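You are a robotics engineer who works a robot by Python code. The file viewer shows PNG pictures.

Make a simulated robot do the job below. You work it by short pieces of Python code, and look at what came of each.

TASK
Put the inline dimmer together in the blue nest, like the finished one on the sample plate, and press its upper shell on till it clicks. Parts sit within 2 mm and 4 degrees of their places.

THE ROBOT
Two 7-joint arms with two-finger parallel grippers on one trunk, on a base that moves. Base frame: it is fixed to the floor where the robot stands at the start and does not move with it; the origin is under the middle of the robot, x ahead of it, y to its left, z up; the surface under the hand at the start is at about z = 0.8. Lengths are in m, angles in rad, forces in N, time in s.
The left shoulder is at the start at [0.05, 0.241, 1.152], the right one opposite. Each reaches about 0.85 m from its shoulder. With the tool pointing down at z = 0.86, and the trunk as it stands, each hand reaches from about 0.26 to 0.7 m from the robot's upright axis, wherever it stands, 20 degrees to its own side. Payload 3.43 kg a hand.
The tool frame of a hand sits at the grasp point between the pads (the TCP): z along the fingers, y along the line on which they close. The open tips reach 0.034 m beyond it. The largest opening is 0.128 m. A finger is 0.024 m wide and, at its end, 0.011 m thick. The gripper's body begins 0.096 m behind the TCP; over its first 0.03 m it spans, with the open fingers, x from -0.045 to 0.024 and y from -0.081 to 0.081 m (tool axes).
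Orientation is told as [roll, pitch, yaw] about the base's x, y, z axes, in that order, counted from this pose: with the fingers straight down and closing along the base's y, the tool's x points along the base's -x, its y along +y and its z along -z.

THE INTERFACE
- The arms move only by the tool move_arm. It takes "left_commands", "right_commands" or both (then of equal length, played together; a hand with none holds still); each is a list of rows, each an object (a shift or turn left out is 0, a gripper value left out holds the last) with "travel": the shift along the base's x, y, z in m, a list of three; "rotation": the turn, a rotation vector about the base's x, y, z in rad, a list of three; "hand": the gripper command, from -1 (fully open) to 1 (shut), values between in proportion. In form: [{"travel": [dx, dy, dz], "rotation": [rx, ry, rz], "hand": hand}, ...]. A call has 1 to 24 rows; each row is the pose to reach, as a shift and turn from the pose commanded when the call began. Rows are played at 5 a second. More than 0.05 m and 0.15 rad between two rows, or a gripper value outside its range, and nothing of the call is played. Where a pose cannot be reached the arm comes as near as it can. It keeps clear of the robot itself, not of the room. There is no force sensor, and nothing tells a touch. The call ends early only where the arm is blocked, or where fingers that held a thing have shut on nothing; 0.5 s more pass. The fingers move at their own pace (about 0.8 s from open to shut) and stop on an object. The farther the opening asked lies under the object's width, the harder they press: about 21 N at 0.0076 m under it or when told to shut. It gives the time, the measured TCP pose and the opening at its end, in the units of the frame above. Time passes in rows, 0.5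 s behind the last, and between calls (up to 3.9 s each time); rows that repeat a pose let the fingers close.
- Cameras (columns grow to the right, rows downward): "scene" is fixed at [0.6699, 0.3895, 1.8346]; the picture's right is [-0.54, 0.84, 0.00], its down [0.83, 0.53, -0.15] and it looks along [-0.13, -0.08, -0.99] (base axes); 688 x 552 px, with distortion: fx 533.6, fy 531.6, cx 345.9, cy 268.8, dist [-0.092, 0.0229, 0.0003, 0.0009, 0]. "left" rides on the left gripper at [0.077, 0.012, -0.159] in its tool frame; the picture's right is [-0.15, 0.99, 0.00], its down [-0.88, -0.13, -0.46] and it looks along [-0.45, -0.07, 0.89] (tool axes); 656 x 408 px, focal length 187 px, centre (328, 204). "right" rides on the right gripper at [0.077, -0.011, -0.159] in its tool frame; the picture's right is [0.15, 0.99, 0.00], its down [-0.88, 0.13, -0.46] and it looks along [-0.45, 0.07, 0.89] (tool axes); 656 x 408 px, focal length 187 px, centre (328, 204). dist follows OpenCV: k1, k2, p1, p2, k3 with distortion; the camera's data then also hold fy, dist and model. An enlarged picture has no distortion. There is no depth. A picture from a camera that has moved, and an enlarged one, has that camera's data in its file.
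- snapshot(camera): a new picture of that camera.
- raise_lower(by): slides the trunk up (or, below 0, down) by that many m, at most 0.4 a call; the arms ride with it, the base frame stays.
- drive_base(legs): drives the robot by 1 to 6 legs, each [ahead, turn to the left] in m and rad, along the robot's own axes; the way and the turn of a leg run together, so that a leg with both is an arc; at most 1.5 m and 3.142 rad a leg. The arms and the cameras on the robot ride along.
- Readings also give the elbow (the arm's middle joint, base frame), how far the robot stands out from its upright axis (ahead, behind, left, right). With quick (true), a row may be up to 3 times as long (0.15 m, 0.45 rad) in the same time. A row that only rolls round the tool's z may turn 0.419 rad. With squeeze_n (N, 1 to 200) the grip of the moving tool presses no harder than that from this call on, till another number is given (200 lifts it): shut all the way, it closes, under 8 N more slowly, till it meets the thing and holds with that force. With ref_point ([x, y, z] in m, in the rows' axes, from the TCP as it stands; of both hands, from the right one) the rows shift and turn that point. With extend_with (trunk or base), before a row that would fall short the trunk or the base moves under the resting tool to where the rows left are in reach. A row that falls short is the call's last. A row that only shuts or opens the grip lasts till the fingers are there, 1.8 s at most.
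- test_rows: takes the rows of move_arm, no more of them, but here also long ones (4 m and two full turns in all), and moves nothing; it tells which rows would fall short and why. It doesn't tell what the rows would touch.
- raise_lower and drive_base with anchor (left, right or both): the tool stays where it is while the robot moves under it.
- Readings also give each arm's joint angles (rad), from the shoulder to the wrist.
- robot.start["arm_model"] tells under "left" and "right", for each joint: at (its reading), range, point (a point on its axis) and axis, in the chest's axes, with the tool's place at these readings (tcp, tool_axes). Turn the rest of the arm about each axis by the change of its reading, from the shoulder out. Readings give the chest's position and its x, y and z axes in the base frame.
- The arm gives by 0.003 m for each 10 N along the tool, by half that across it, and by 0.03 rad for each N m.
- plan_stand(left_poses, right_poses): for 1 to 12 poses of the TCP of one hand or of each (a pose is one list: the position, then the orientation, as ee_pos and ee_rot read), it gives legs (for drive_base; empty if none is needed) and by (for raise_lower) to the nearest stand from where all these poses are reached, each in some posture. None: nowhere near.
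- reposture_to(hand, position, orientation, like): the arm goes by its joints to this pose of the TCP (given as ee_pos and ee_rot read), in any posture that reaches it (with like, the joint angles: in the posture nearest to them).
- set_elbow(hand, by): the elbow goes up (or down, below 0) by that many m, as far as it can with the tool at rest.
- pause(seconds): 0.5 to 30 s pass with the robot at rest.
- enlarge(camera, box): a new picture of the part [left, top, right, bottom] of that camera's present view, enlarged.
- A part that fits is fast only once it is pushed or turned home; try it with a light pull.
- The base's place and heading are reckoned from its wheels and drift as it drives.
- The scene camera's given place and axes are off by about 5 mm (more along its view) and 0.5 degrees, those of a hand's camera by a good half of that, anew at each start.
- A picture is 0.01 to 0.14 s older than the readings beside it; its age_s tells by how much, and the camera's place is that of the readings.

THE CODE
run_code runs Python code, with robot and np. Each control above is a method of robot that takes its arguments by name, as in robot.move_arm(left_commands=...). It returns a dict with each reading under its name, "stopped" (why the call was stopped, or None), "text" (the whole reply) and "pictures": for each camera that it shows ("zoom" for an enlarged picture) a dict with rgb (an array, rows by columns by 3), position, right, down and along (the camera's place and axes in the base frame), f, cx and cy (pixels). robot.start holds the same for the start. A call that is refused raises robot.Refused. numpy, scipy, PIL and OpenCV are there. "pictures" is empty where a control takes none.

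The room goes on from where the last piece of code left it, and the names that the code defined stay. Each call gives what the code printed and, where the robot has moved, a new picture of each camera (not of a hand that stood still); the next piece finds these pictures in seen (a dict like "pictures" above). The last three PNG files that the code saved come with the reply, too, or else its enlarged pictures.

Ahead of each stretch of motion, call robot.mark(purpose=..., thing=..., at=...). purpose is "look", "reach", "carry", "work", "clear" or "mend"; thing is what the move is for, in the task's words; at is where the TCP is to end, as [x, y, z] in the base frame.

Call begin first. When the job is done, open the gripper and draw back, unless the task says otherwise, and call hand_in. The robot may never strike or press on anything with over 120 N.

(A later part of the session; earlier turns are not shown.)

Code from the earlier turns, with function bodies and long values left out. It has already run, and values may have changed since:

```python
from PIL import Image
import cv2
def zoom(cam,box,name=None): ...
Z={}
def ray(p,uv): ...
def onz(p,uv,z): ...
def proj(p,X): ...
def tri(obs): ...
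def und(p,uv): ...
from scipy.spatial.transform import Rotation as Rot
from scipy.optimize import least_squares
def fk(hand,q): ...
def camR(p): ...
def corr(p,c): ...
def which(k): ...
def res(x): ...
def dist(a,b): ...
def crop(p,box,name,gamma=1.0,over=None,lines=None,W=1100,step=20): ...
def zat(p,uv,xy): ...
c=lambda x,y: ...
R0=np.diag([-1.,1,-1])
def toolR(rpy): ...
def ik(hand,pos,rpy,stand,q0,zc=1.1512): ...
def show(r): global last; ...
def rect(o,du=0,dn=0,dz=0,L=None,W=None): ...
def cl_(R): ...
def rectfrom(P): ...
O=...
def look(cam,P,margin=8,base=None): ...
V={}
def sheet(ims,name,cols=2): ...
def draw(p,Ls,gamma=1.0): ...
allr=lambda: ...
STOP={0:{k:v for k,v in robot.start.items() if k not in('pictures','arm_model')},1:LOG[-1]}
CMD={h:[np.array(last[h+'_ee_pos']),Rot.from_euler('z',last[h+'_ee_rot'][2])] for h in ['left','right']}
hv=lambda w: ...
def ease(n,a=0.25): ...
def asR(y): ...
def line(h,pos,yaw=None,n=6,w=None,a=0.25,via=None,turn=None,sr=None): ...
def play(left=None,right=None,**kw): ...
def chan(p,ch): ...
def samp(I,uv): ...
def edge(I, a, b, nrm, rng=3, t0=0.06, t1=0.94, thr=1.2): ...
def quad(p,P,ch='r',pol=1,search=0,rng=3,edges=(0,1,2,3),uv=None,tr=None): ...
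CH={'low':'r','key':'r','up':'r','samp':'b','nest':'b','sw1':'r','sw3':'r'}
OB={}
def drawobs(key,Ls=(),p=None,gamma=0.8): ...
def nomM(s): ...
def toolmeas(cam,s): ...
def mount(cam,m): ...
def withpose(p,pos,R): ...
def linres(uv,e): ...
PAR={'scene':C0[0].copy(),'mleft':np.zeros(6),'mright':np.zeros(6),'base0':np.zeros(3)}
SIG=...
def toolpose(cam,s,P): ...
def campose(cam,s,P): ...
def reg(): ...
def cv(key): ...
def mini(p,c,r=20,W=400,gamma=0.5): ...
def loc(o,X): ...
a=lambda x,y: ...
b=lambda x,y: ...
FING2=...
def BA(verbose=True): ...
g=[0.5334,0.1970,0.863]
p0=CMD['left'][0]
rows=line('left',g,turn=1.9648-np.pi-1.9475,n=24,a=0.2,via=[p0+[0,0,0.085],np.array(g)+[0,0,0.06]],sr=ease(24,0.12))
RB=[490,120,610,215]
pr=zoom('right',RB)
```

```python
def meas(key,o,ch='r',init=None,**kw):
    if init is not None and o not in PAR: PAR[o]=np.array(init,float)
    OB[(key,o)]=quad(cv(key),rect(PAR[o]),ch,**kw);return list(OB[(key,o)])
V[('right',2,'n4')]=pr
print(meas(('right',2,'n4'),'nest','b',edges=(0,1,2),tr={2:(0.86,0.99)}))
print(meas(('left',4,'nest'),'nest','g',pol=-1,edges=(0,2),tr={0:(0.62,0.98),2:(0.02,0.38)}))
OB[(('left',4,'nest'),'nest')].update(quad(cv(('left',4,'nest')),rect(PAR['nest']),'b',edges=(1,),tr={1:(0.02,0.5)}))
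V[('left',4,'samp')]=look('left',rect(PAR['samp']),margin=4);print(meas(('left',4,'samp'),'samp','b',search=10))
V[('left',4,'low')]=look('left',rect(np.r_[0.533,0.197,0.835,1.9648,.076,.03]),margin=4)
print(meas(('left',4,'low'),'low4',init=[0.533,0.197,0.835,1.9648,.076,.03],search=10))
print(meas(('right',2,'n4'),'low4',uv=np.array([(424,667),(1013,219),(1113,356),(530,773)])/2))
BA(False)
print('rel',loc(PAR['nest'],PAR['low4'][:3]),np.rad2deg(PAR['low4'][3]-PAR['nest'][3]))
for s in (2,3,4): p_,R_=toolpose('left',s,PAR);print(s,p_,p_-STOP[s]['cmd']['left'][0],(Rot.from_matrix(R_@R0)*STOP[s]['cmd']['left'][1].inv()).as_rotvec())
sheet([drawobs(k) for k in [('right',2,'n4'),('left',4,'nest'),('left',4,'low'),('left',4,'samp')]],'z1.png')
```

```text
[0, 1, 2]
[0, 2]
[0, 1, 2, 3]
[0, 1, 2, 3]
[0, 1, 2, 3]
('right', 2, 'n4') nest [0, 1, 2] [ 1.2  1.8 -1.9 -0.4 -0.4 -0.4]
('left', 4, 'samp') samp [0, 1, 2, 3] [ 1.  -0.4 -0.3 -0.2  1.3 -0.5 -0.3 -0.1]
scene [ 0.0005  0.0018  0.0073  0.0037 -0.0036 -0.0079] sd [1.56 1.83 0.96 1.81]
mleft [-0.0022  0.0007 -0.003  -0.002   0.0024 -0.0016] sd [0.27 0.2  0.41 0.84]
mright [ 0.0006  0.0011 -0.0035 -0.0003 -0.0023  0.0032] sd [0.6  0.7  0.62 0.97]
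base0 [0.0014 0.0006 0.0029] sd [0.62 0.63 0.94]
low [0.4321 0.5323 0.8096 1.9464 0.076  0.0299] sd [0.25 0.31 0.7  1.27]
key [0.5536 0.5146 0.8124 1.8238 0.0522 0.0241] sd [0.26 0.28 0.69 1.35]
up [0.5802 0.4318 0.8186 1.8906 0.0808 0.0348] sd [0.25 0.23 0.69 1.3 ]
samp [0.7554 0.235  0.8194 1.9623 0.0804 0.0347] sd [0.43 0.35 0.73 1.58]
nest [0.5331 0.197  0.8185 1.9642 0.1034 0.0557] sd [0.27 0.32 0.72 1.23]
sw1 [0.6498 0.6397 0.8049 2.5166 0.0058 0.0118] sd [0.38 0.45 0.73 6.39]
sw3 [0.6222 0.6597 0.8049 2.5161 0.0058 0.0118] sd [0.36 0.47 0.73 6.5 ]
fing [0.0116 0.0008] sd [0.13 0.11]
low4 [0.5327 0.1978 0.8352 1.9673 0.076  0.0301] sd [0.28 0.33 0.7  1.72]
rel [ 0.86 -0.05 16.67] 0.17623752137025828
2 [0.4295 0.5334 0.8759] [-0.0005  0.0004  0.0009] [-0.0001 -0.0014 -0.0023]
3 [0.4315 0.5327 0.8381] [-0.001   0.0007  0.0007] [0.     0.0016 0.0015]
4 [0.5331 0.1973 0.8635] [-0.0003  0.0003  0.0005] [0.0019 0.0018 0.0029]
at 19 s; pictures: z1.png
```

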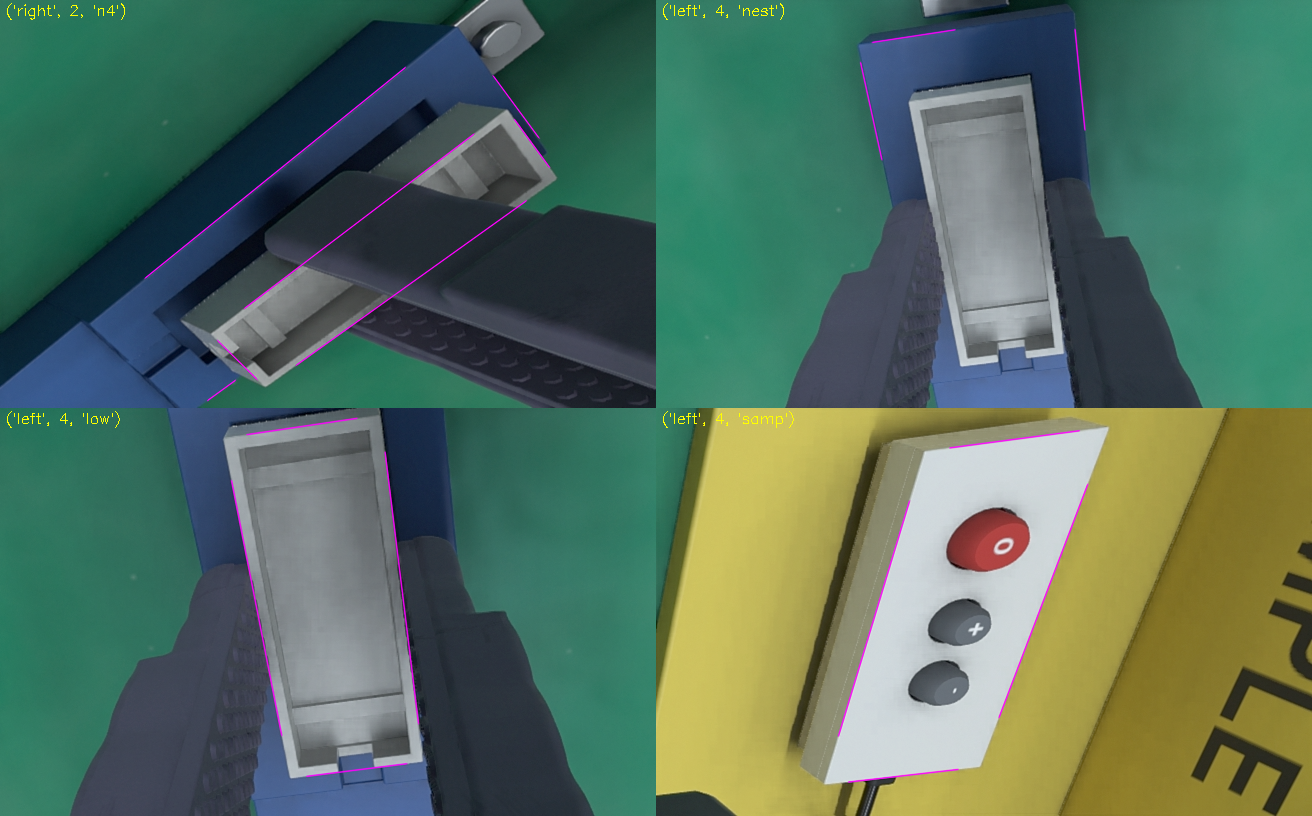

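```python
V[('right',4,'nest')]=V.pop(('right',2,'n4'))
for o in ['nest','low4']: OB[(('right',4,'nest'),o)]=OB.pop((('right',2,'n4'),o))
OB.pop((('left',4,'samp'),'samp'))
import io,contextlib
def qBA():
    s=io.StringIO()
    with contextlib.redirect_stdout(s): BA(False)
    print('\n'.join(l for l in s.getvalue().split('\n') if l.startswith('(')))
qBA()
rel=loc(PAR['nest'],PAR['low4'][:3]);dy=PAR['low4'][3]-PAR['nest'][3];print(rel,dy)
U=np.array([np.cos(PAR['nest'][3]),np.sin(PAR['nest'][3]),0]);Nn=np.array([U[1],-U[0],0]);Zz=np.array([0,0,1.])
assert abs(rel[0]-0.9)<0.5 and abs(rel[1])<0.5
g=CMD['left'][0]+(U*(-0.1-rel[0])-Nn*rel[1]+Zz*(6.4-rel[2]))/1000
robot.mark(purpose='carry',thing='lower shell',at=g.tolist())
r=play(line('left',g,Rot.from_euler('z',-dy)*CMD['left'][1],n=4,a=0.4,via=[np.r_[g[:2],CMD['left'][0][2]-0.002]]))
V[('left',5,'nest')]=look('left',rect(PAR['nest']),margin=4);V[('right',5,'nest')]=zoom('right',RB)
def big(key,name,Ls=(),gamma=0.8): Image.fromarray(draw(cv(key),Ls,gamma)).resize((1312,816),Image.BICUBIC).save(name)
big(('left',5,'nest'),'z1.png');big(('right',5,'nest'),'z2.png')
```

```text
[ 0.9  -0.11 17.03] 0.0004019994197905774
stopped None t 19.8
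left [0.5345, 0.1965, 0.8536] [-0.001, 0.002, -1.175] 0.029 [0.81, 1.101, -0.922, 2.19, 1.283, -1.712, 0.215]
right [0.3922, -0.0352, 0.8784] [0.003, -0.002, -0.699] 0.1279 [1.6, 0.216, -1.717, 1.969, -1.6, 1.428, -1.121]
base [0.0983, 0.0913, -0.427] chest [0.0939, 0.0916, 1.1513]
stop 5 cmd [0.5339 0.1961 0.8524] [ 0.      0.     -1.1772]
["left joints allow a turn about the tool's z of: [3.142, -2.793]"]
at 20 s; pictures: scene, left, z1.png, z2.png
```

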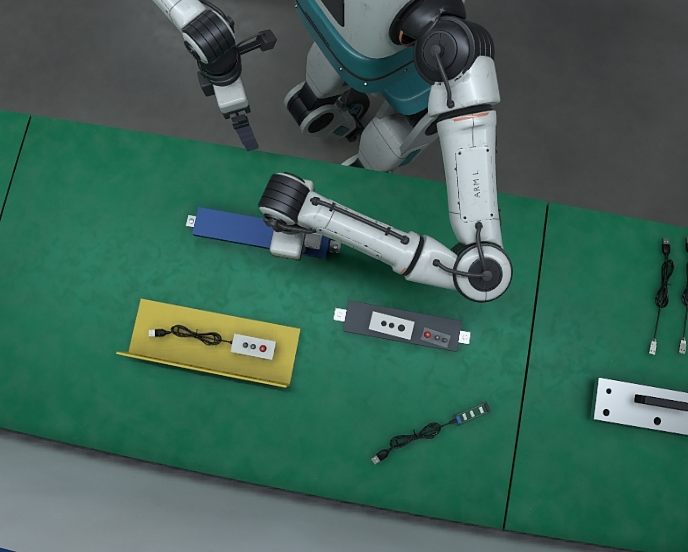

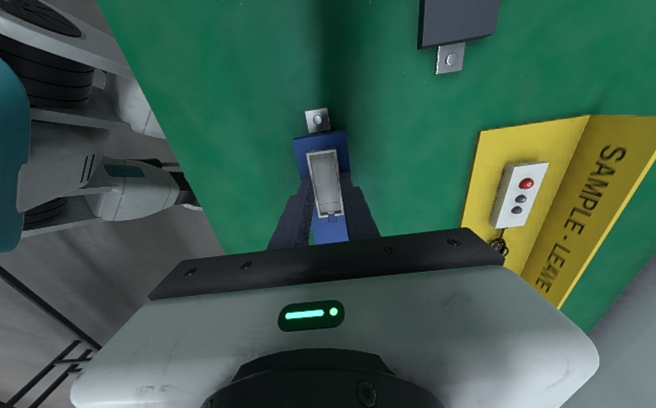

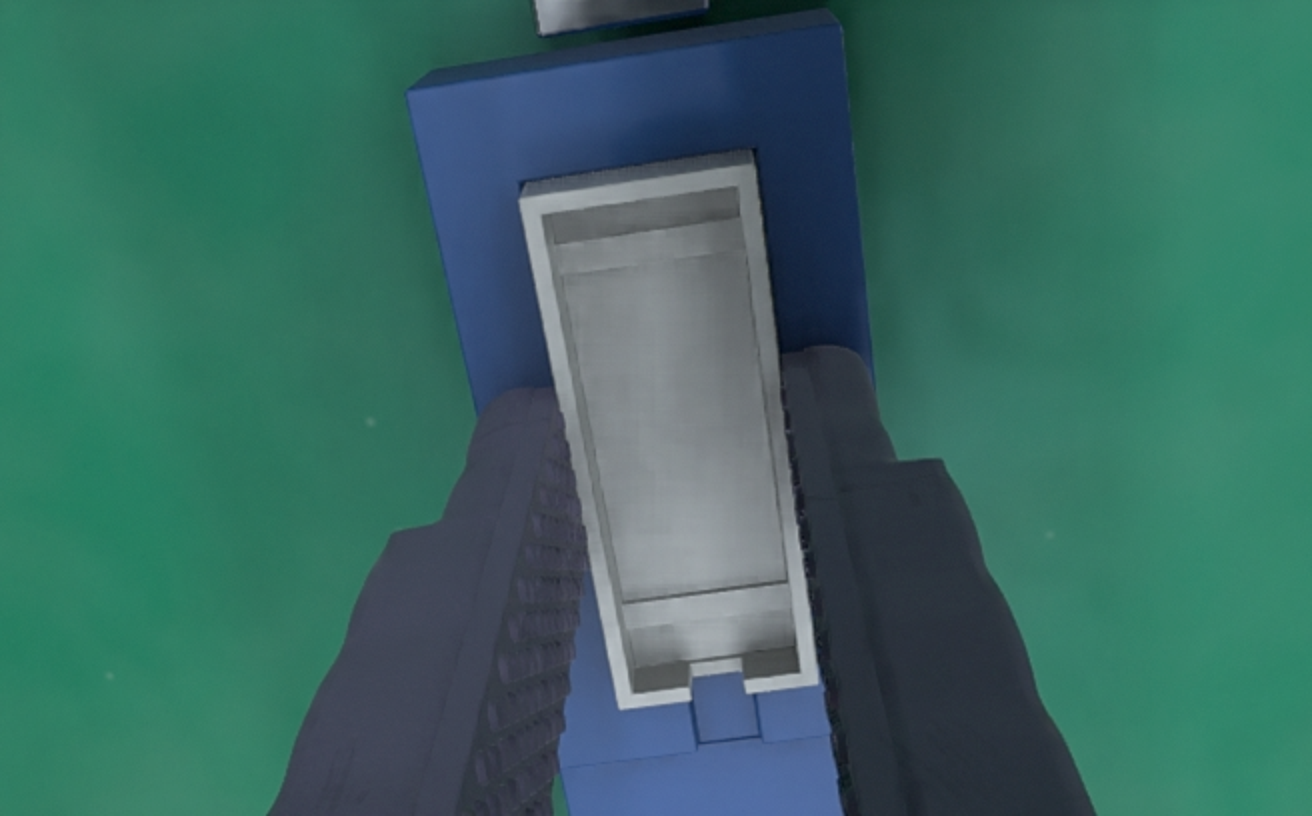

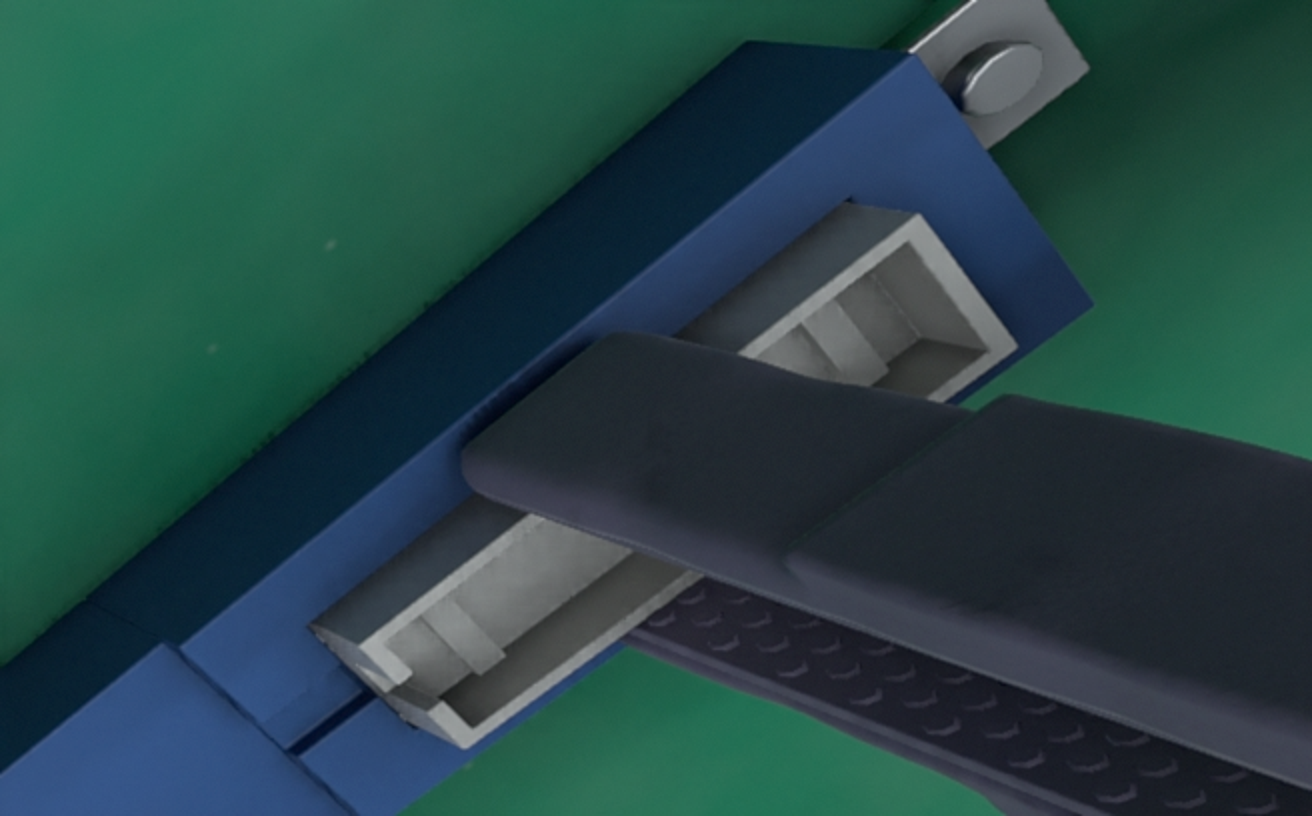

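```python
def nestmeas(s,ltr=None,rtr=None):
    meas(('right',s,'nest'),'nest','b',edges=(0,1,2),tr=rtr or {2:(0.01,0.99)})
    k=('left',s,'nest')
    if k in V:
        meas(k,'nest','g',pol=-1,edges=(0,2),tr=ltr or {0:(0.62,0.98),2:(0.02,0.38)},rng=7)
        OB[(k,'nest')].update(quad(cv(k),rect(PAR['nest']),'b',edges=(1,),tr={1:(0.02,0.98)},rng=5))
nestmeas(5)
i0=np.r_[PAR['nest'][:3]+[0,0,0.0066],PAR['nest'][3],.076,.03]
print(meas(('left',5,'nest'),'low5',init=i0,search=8),meas(('right',5,'nest'),'low5',search=6))
qBA();print(loc(PAR['nest'],PAR['low5'][:3]),PAR['low5'][3]-PAR['nest'][3],PAR['nest'])
v=PAR['sw3'][:3]-PAR['sw1'][:3];ab=np.arctan2(v[1],v[0]);BD=np.r_[PAR['sw1'][:3]+v*15/34,ab,.07,.024];print(BD)
pc,ph=corr(Z['cab'],PAR['scene']),cv(('left',2,'hank'))
for nm,u1,u2 in [('tie',(381,239),(306,233)),('sr',(626,136),(538,392)),('plug',(197,324),(104,101)),('loop end',(558,172),(474,348))]:
    X,e=tri([(pc,u1),(ph,u2)]);print(nm,X,loc(BD,X),e)
def ortho(p,o,ur,nr,z,res=0.0002):
    u=np.array([np.cos(o[3]),np.sin(o[3]),0]);n=np.array([u[1],-u[0],0])
    uu,nn=np.meshgrid(np.arange(ur[0],ur[1],res)+res/2,np.arange(nr[0],nr[1],res)+res/2)
    X=np.r_[o[:2],z]+uu[...,None]*u+nn[...,None]*n;uv=(proj(p,X.reshape(-1,3))-0.5).reshape(*uu.shape,2).astype(np.float32)
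    im=cv2.remap((255*(p['rgb']/255.)**0.7).astype(np.uint8),uv[...,0],uv[...,1],cv2.INTER_CUBIC)
    for x in np.arange(np.ceil(ur[0]*100),ur[1]*100):
        c=int(round((x/100-ur[0])/res));cv2.line(im,(c,0),(c,8),(255,255,0));cv2.putText(im,str(int(x*10)),(c-12,20),0,0.35,(255,255,0))
    for y in np.arange(np.ceil(nr[0]*100),nr[1]*100):
        c=int(round((y/100-nr[0])/res));im[c:c+1,::10]=(255,255,0)
    return im
sheet([ortho(pc,BD,(-0.205,0.04),(-0.03,0.03),0.806),ortho(ph,BD,(-0.205,0.04),(-0.03,0.03),0.806),ortho(cv(('left',1,'tray')),BD,(-0.205,0.04),(-0.03,0.03),0.806)],'z1.png',1)
```

```text
[0, 1, 2, 3] [0, 1, 2, 3]

[-0.03  0.12  7.87] -0.001739015595044302 [0.5334 0.197  0.8183 1.9659 0.1033 0.0558]
[0.6375 0.6485 0.8047 2.5154 0.07   0.024 ]
tie [0.7298 0.5813 0.8073] [-114.2    -0.4     2.61] [np.float64(0.7), np.float64(0.7)]
sr [0.6744 0.6212 0.8067] [-45.86  -0.53   1.96] [np.float64(0.3), np.float64(0.3)]
plug [0.7725 0.5536 0.8068] [-164.96    2.15    2.06] [np.float64(0.5), np.float64(0.5)]
loop end [0.6917 0.6106 0.8059] [-66.09   1.01   1.2 ] [np.float64(0.6), np.float64(0.6)]
at 20 s; pictures: z1.png
```

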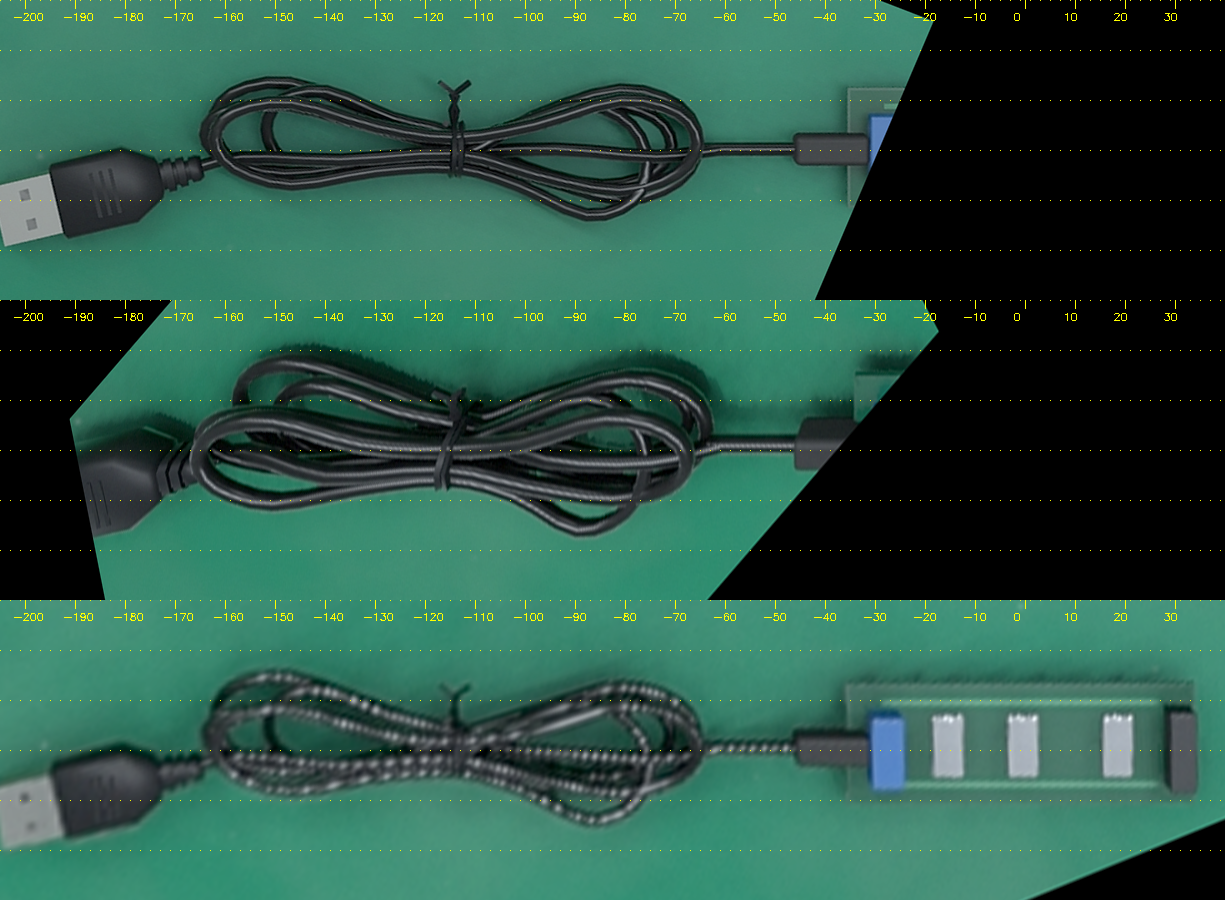

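```python
p0=CMD['left'][0].copy()
robot.mark(purpose='clear',thing='lower shell',at=p0.tolist())
r=play([{'hand':hv(0.045)}])
V[('right',6,'nest')]=zoom('right',RB);V[('left',6,'nest')]=look('left',rect(PAR['nest']),margin=4)
g=np.array([0.7298,0.5816,0.862])
robot.mark(purpose='reach',thing='circuit board with cable',at=[0.7298,0.5816,0.834])
r=play(line('left',g,BD[3]-np.pi,n=16,a=0.3,via=[p0+[0,0,0.08],g+[0,0,0.07]]))
V[('right',7,'nest')]=zoom('right',RB)
V[('left',7,'board')]=look('left',rect(BD),margin=4)
V[('left',7,'hank')]=look('left',rect(BD,du=-0.114,L=.1),margin=4)
big(('right',7,'nest'),'z1.png');big(('left',7,'board'),'z2.png',[cl_(rect(PAR['sw1'])),cl_(rect(PAR['sw3']))]);big(('left',7,'hank'),'z3.png')
```

```text
stopped None t 20.6
left [0.5347, 0.1952, 0.855] [0.002, 0.0, -1.176] 0.0451 [0.81, 1.101, -0.922, 2.194, 1.279, -1.712, 0.216]
right [0.3922, -0.0352, 0.8783] [0.003, -0.002, -0.699] 0.1279 [1.6, 0.216, -1.717, 1.969, -1.6, 1.428, -1.121]
base [0.0983, 0.0913, -0.427] chest [0.0939, 0.0915, 1.1512]
stop 6 cmd [0.5339 0.1961 0.8524] [ 0.      0.     -1.1772]
["left joints allow a turn about the tool's z of: [3.142, -2.793]"]
Traceback (most recent call last):
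  File "code30", line 7, in <module>
    r=play(line('left',g,BD[3]-np.pi,n=16,a=0.3,via=[p0+[0,0,0.08],g+[0,0,0.07]]))
  File "code18", line 32, in play
    r=robot.move_arm(**args,**kw)
Refused: row 7 steps farther than a row can; nothing moved
at 21 s; pictures: scene, left, 087_zoom.png, 089_zoom.png
```

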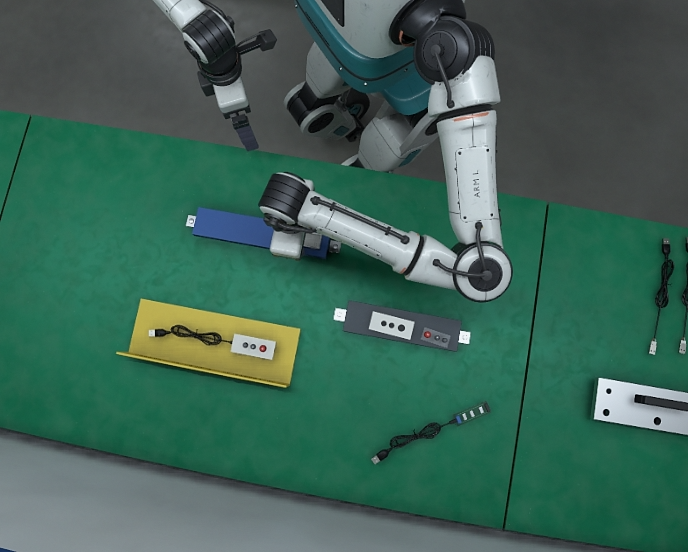

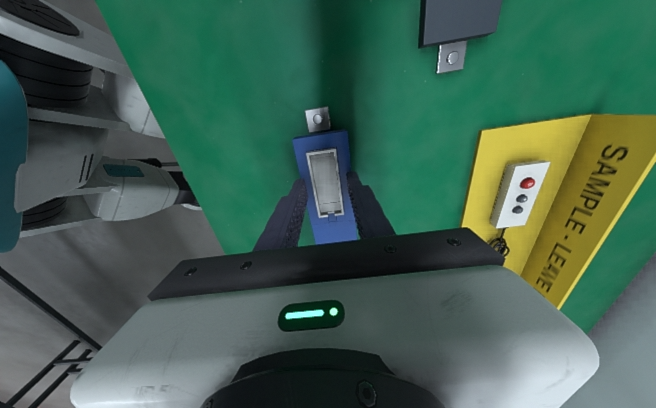

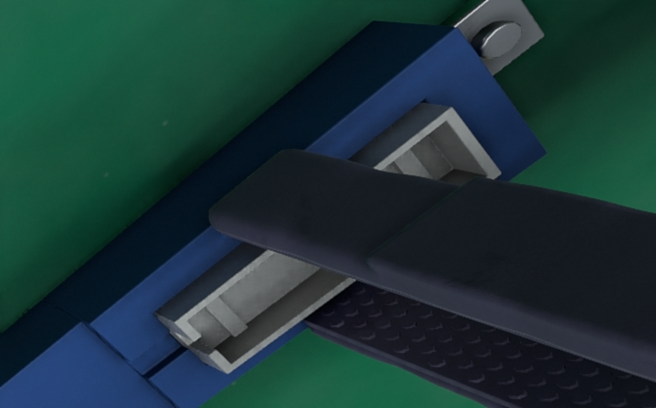

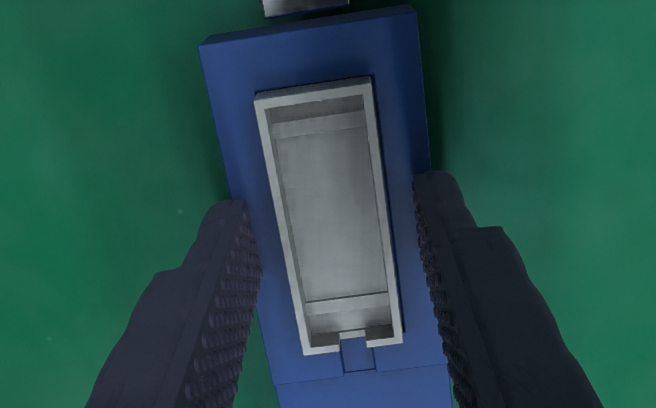

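```python
robot.mark(purpose='reach',thing='circuit board with cable',at=[0.7298,0.5816,0.834])
r=play(line('left',g,BD[3]-np.pi,n=18,a=0.22,via=[p0+[0,0,0.08],g+[0,0,0.07]]))
V[('right',7,'nest')]=zoom('right',RB)
V[('left',7,'board')]=look('left',rect(BD),margin=4)
V[('left',7,'hank')]=look('left',rect(BD,du=-0.114,L=.1),margin=4)
V[('scene',0,'n7')]=zoom('scene',[265,208,345,272])
big(('right',7,'nest'),'z1.png');big(('left',7,'board'),'z2.png',[cl_(rect(PAR['sw1'])),cl_(rect(PAR['sw3']))]);big(('left',7,'hank'),'z3.png')
```

```text
stopped None t 24.7
left [0.73, 0.5826, 0.8632] [-0.002, 0.0, -0.624] 0.0451 [0.84, 1.325, -0.712, 0.855, 1.354, -1.573, -0.737]
right [0.3923, -0.0352, 0.8783] [0.003, -0.002, -0.699] 0.1279 [1.6, 0.216, -1.717, 1.969, -1.6, 1.428, -1.121]
base [0.0983, 0.0913, -0.427] chest [0.094, 0.0915, 1.1512]
stop 7 cmd [0.7298 0.5816 0.862 ] [ 0.      0.     -0.6262]
["left joints allow a turn about the tool's z of: [2.269, -3.665]"]
at 25 s; pictures: scene, left, z1.png, z2.png, z3.png
```

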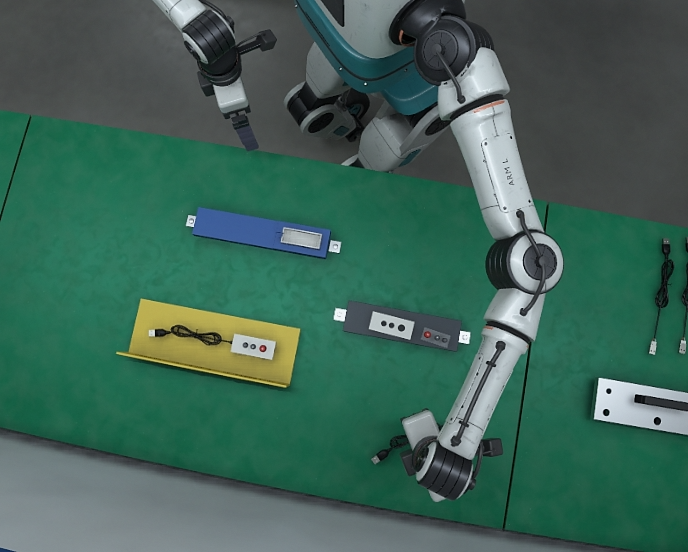

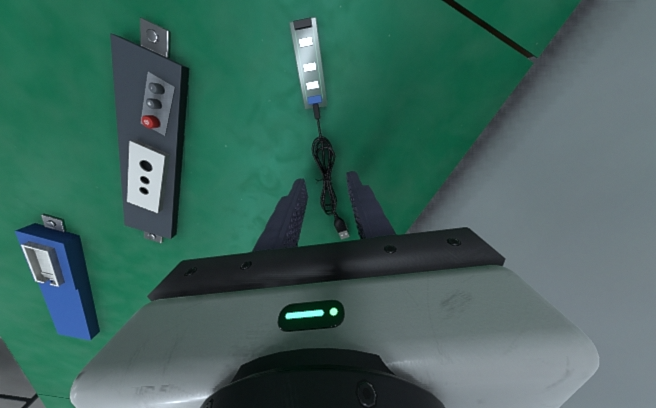

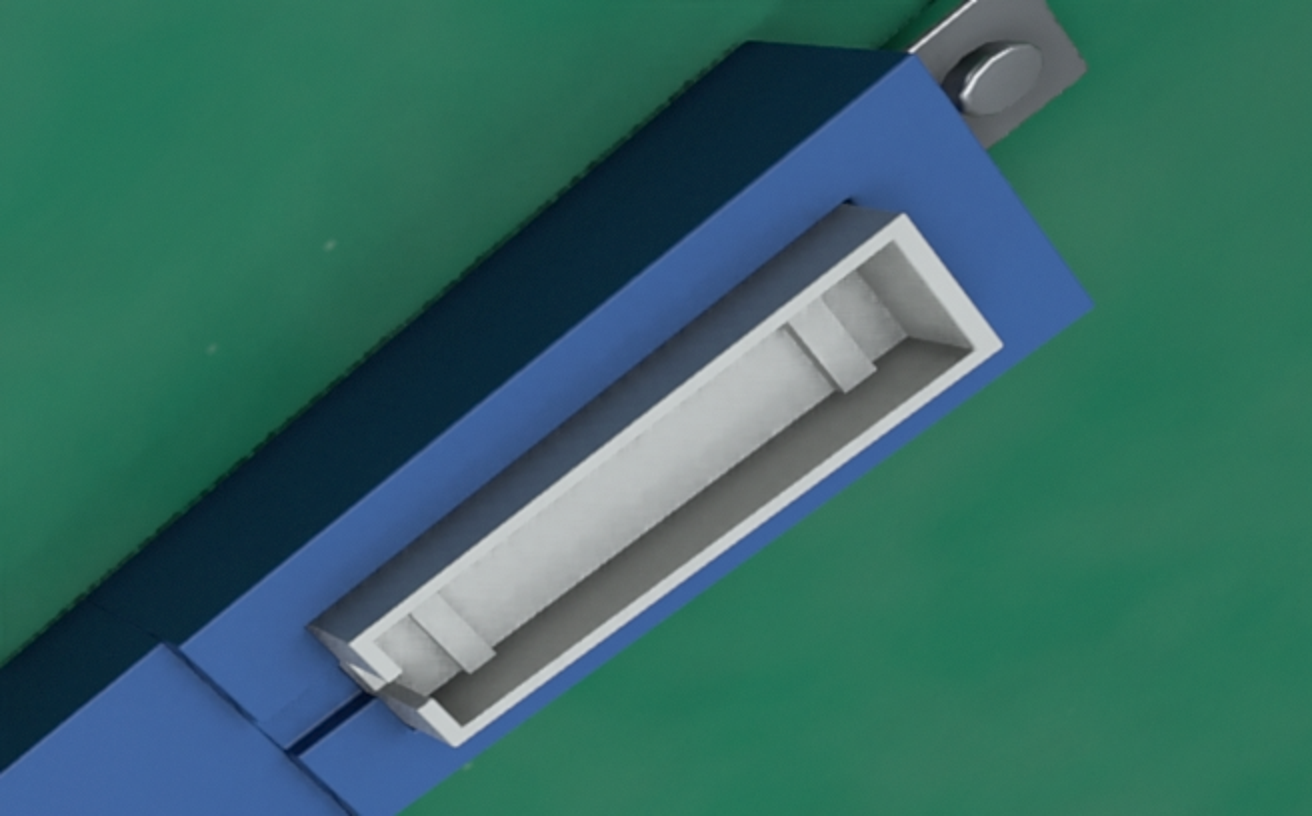

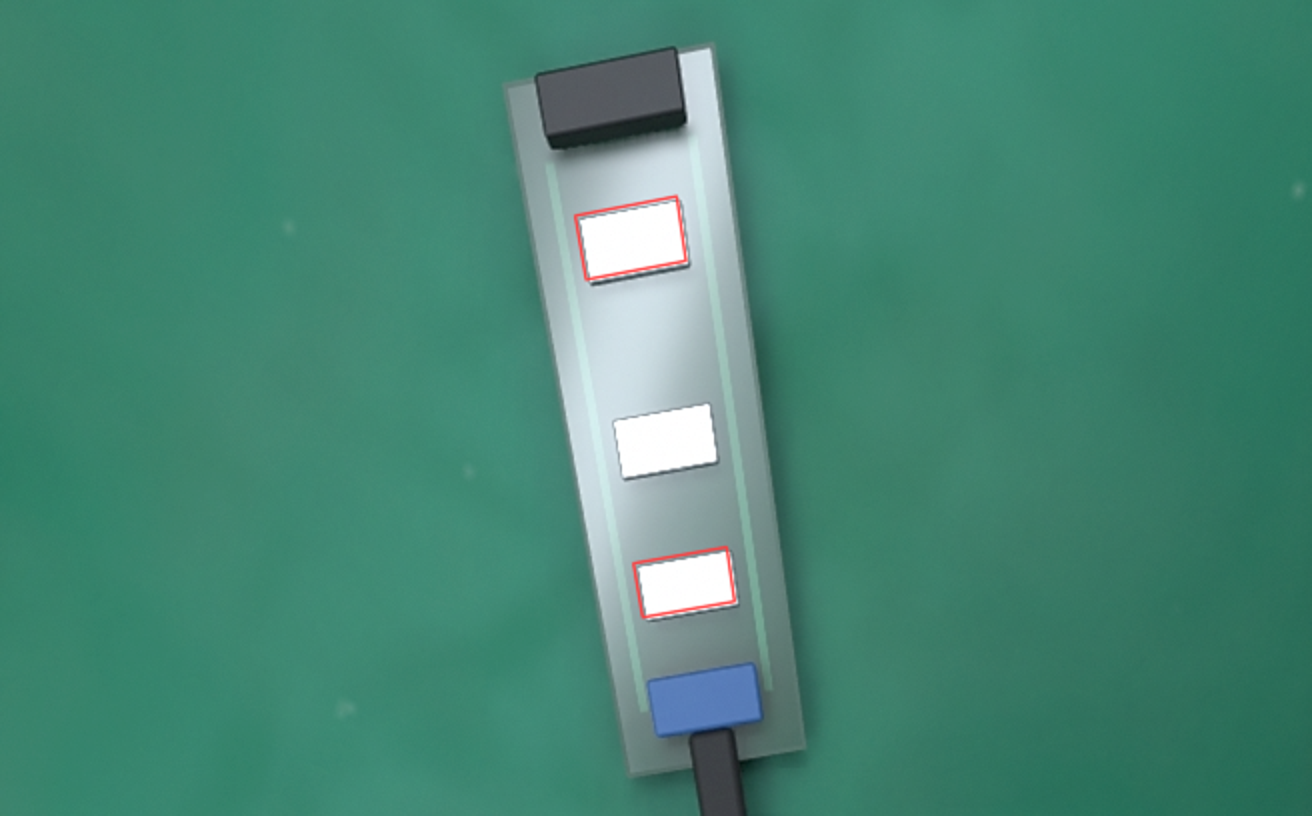

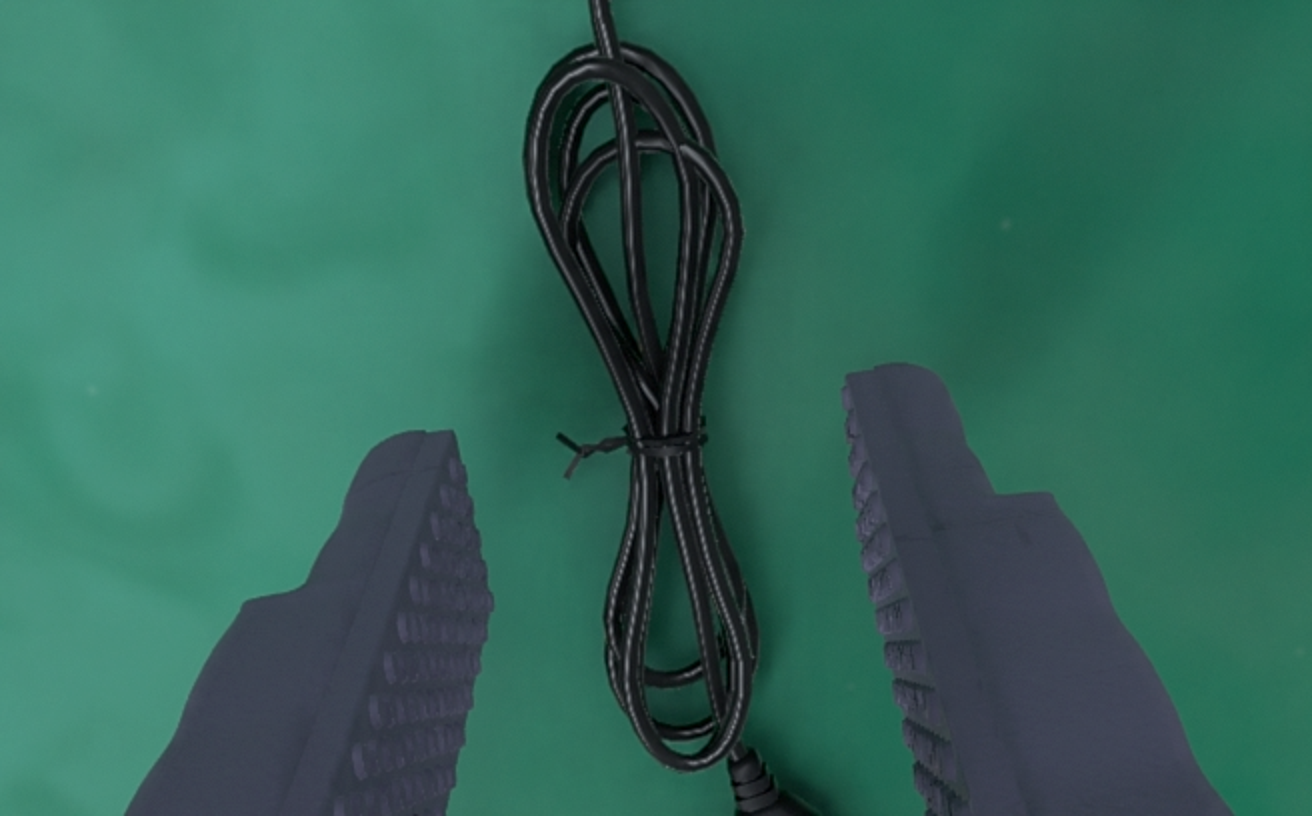

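```python
nestmeas(6);nestmeas(7)
print(meas(('left',6,'nest'),'lowN',init=i0,search=8),meas(('right',7,'nest'),'lowN',search=6),meas(('scene',0,'n7'),'lowN',search=5))
for k in ['key','up']:
    V[('left',7,k)]=look('left',rect(PAR[k]),margin=5);print(meas(('left',7,k),k,search=10))
for k in ['sw1','sw3']: print(meas(('left',7,'board'),k,search=6))
b0=BD.copy();b0[2]-=0.0012
print(meas(('left',7,'board'),'bd',init=b0,search=6),meas(('scene',0,'board'),'bd',search=3))
qBA()
print('lowN',loc(PAR['nest'],PAR['lowN'][:3]),PAR['lowN'][3]-PAR['nest'][3],PAR['lowN'])
print('bd',PAR['bd'],loc(PAR['bd'],PAR['sw1'][:3]),loc(PAR['bd'],PAR['sw3'][:3]))
def toolerr(s):
    p_,R_=toolpose('left',s,PAR);return p_-STOP[s]['cmd']['left'][0],(Rot.from_matrix(R_@R0)*STOP[s]['cmd']['left'][1].inv()).as_rotvec()
e=toolerr(7);print(e,'table',PAR['low'][2]-0.0105)
g=rect(PAR['bd'],du=-0.114).mean(0)-e[0];g[2]=0.8342;print(g)
assert np.linalg.norm(g[:2]-CMD['left'][0][:2])<0.003
robot.mark(purpose='reach',thing='circuit board with cable',at=g.tolist())
rows=line('left',g,PAR['bd'][3]-np.pi,n=4,a=0.4);rows.append(dict(rows[-1],hand=1))
r=play(rows,squeeze_n=200)
V[('left',8,'board')]=look('left',rect(BD),margin=4)
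V[('left',8,'hank')]=look('left',rect(BD,du=-0.114,L=.1),margin=4)
big(('left',8,'board'),'z2.png',[cl_(rect(PAR['bd']))]);big(('left',8,'hank'),'z3.png')
```

```text
[0, 1, 2, 3] [0, 1, 2, 3] [0, 1, 2, 3]
[0, 1, 2, 3]
[0, 1, 2, 3]
[0, 1, 2, 3]
[0, 1, 2, 3]
[0, 1, 2, 3] [0, 1, 2, 3]
('left', 7, 'board') bd [0, 1, 2, 3] [-0.6 -0.5  4.   4.  -0.4 -0.2  0.3  0.1]
lowN [-0.45 -0.42  7.07] -0.0011539298504090745 [0.5333 0.1963 0.8257 1.9648 0.0759 0.03  ]
bd [0.638  0.6487 0.8026 2.5152 0.0697 0.024 ] [-14.8   -0.19   2.09] [19.21 -0.21  2.08]
(array([-0.0004,  0.0008,  0.001 ]), array([-0.0011,  0.0013,  0.002 ])) table 0.799045327885991
[0.7308 0.581  0.8342]
stopped None t 26.7
left [0.7306, 0.5814, 0.8359] [-0.002, -0.002, -0.624] 0.0134 [0.822, 1.302, -0.777, 0.819, 1.398, -1.494, -0.749]
right [0.3923, -0.0352, 0.8783] [0.003, -0.002, -0.699] 0.1279 [1.599, 0.216, -1.719, 1.967, -1.604, 1.426, -1.121]
base [0.0983, 0.0913, -0.427] chest [0.0954, 0.0928, 1.1518]
stop 8 cmd [0.7308 0.581  0.8342] [ 0.      0.     -0.6264]
["left joints allow a turn about the tool's z of: [2.269, -3.665]"]
at 27 s; pictures: scene, left, z2.png, z3.png
```

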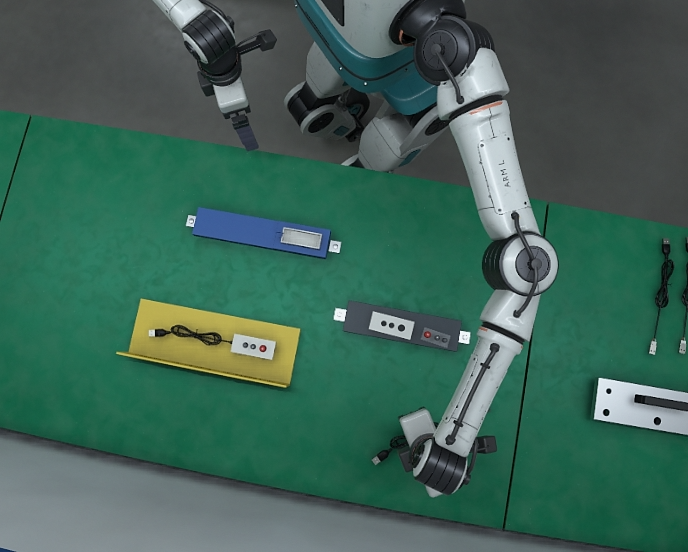

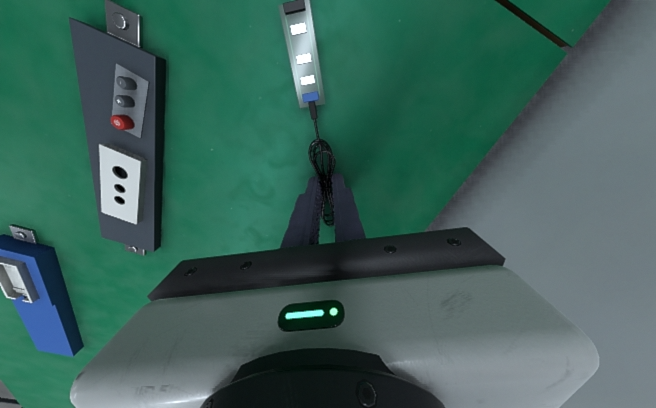

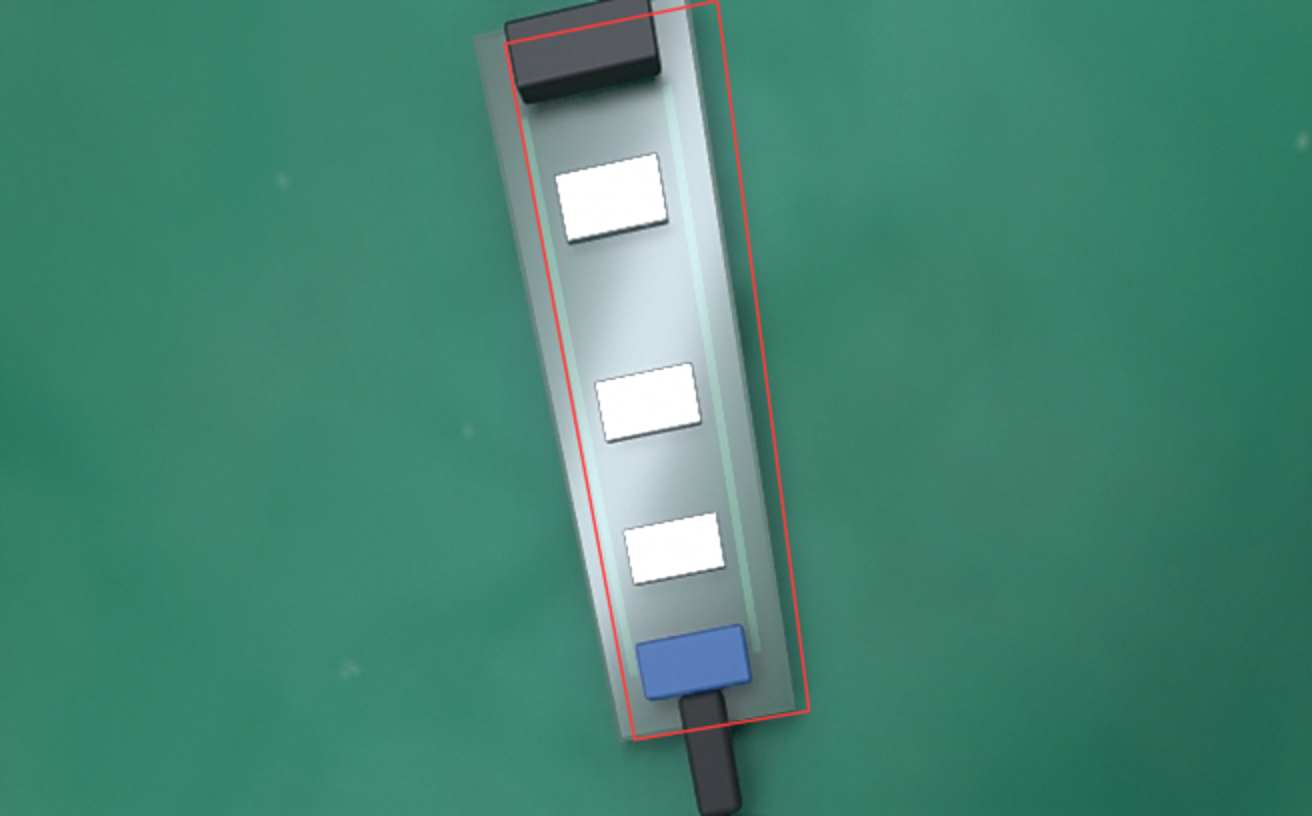

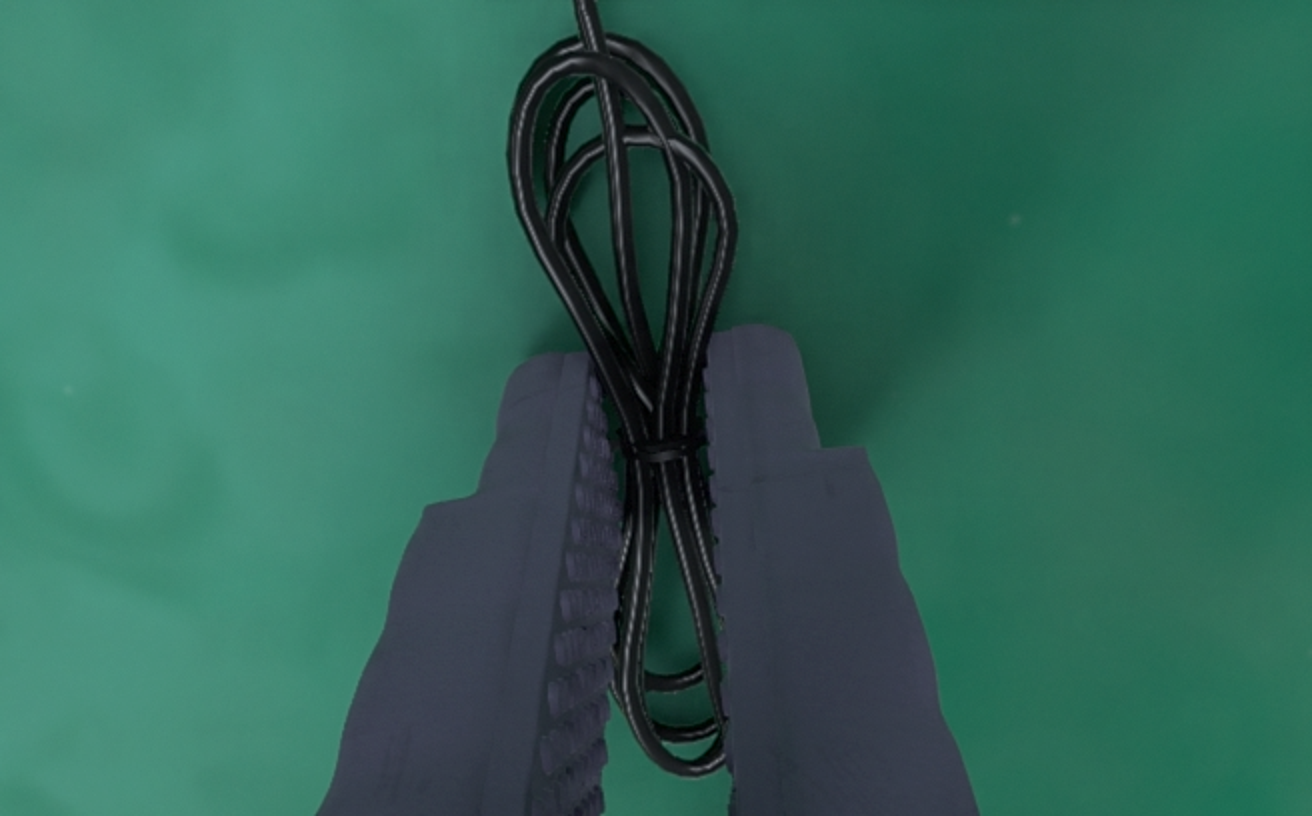

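```python
def body(pose):
    # pose: x,y,z,yaw,pitch(+ = +u end up),roll(+ = +n side up)
    u=np.array([np.cos(pose[3]),np.sin(pose[3]),0]);n=np.array([u[1],-u[0],0])
    R=Rot.from_rotvec(n*pose[4]-u*pose[5]).as_matrix();return np.array(pose[:3]),R@np.stack([u,n,Zz],1)
def lrect(du,dn,dz,L,W): return np.array([[du-L/2,dn-W/2,dz],[du+L/2,dn-W/2,dz],[du+L/2,dn+W/2,dz],[du-L/2,dn+W/2,dz]])/1000
def place(pose,P): t,M=body(pose);return t+np.array(P)@M.T
BM={'sw1':lrect(-15,0,1.3,5.9,11.9),'sw2':lrect(0,0,1.3,5.9,11.9),'sw3':lrect(19,0,1.3,5.9,11.9),'blue':lrect(-27.9,0,4.2,6.1,14),'out':lrect(0,0,0,70,24),'blk':lrect(31.4,0,4.2,5.2,16)}
def fit6(pose0,obs,prior=(1,1,1,1,.05,.05),pts=()):
    def f(x):
        r=[]
        for p,P,e in obs: r+=linres(proj(p,place(x,P)),e)
        for p,P,uv in pts: r+=list(proj(p,place(x,[P]))[0]-uv)
        r=np.array(r)/0.5;r=np.sign(r)*np.sqrt(2*np.log1p(r**2/2))
        return np.r_[r,(x-pose0)/np.array(prior)]
    s=least_squares(f,pose0,x_scale=0.001);sd=np.sqrt(np.diag(np.linalg.pinv(s.jac.T@s.jac)))
    print('fit n',len(s.fun)-6,'rms',round(np.sqrt(np.mean(s.fun**2))*0.5,2),'sd',np.round(sd*1000,2));return s.x
p=cv(('left',8,'board'));x0=np.r_[PAR['bd'][:2],PAR['sw1'][2]-0.0013,PAR['bd'][3]+0.022,0,0];x0[:3]=place(x0,[[0.0005,-0.0027,0]])[0]
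obs=[(p,BM[k],quad(p,place(x0,BM[k]),'r',search=10)) for k in ['sw1','sw2','sw3']]+[(p,BM['out'],quad(p,place(x0,BM['out']),'r',search=8,edges=(0,2,3)))]
x8=fit6(x0,obs,prior=(1,1,.001,1,.005,.02));print(x8)
pt,Rt=toolpose('left',8,PAR);dyaw=PAR['lowN'][3]-x8[3];off=Rot.from_euler('z',dyaw).apply(x8[:3]-pt);print(off,dyaw)
g=PAR['lowN'][:3]-off-toolerr(4)[0];g[2]=0.869;print(g)
p0=CMD['left'][0].copy()
robot.mark(purpose='carry',thing='circuit board with cable',at=[g[0],g[1],0.852])
rows=line('left',g,turn=dyaw,n=22,a=0.22,via=[p0+[0,0,0.12],g+[-0.02,0.03,0.06]],sr=ease(22,0.5))
print(np.linalg.norm(np.diff([[0,0,0]]+[r_['travel'] for r_ in rows],axis=0),axis=1).max())
r=play(rows)
V[('left',9,'nest')]=look('left',rect(PAR['nest']),margin=4);V[('right',9,'nest')]=zoom('right',RB)
big(('left',9,'nest'),'z1.png');big(('right',9,'nest'),'z2.png')
```

```text
fit n 30 rms 0.53 sd [ 0.09  0.05  0.39  2.56  4.75 17.51]
[0.6361 0.647  0.8036 2.5391 0.0013 0.0152]
[-0.0435  0.1059 -0.0323] -0.5743208547094159
[0.5768 0.0905 0.869 ]
0.04388117298572789
stopped None t 31.5
left [0.5758, 0.0906, 0.8709] [0.0, 0.001, -1.197] 0.0134 [1.08, 0.745, -1.096, 1.874, 1.264, -1.791, 0.243]
right [0.3923, -0.0353, 0.8781] [0.003, -0.002, -0.699] 0.1279 [1.6, 0.216, -1.717, 1.969, -1.602, 1.428, -1.121]
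base [0.0983, 0.0913, -0.427] chest [0.095, 0.0924, 1.1513]
stop 9 cmd [0.5768 0.0905 0.869 ] [ 0.      0.     -1.2007]
["left joints allow a turn about the tool's z of: [3.142, -2.793]"]
at 32 s; pictures: scene, left, z1.png, z2.png
```

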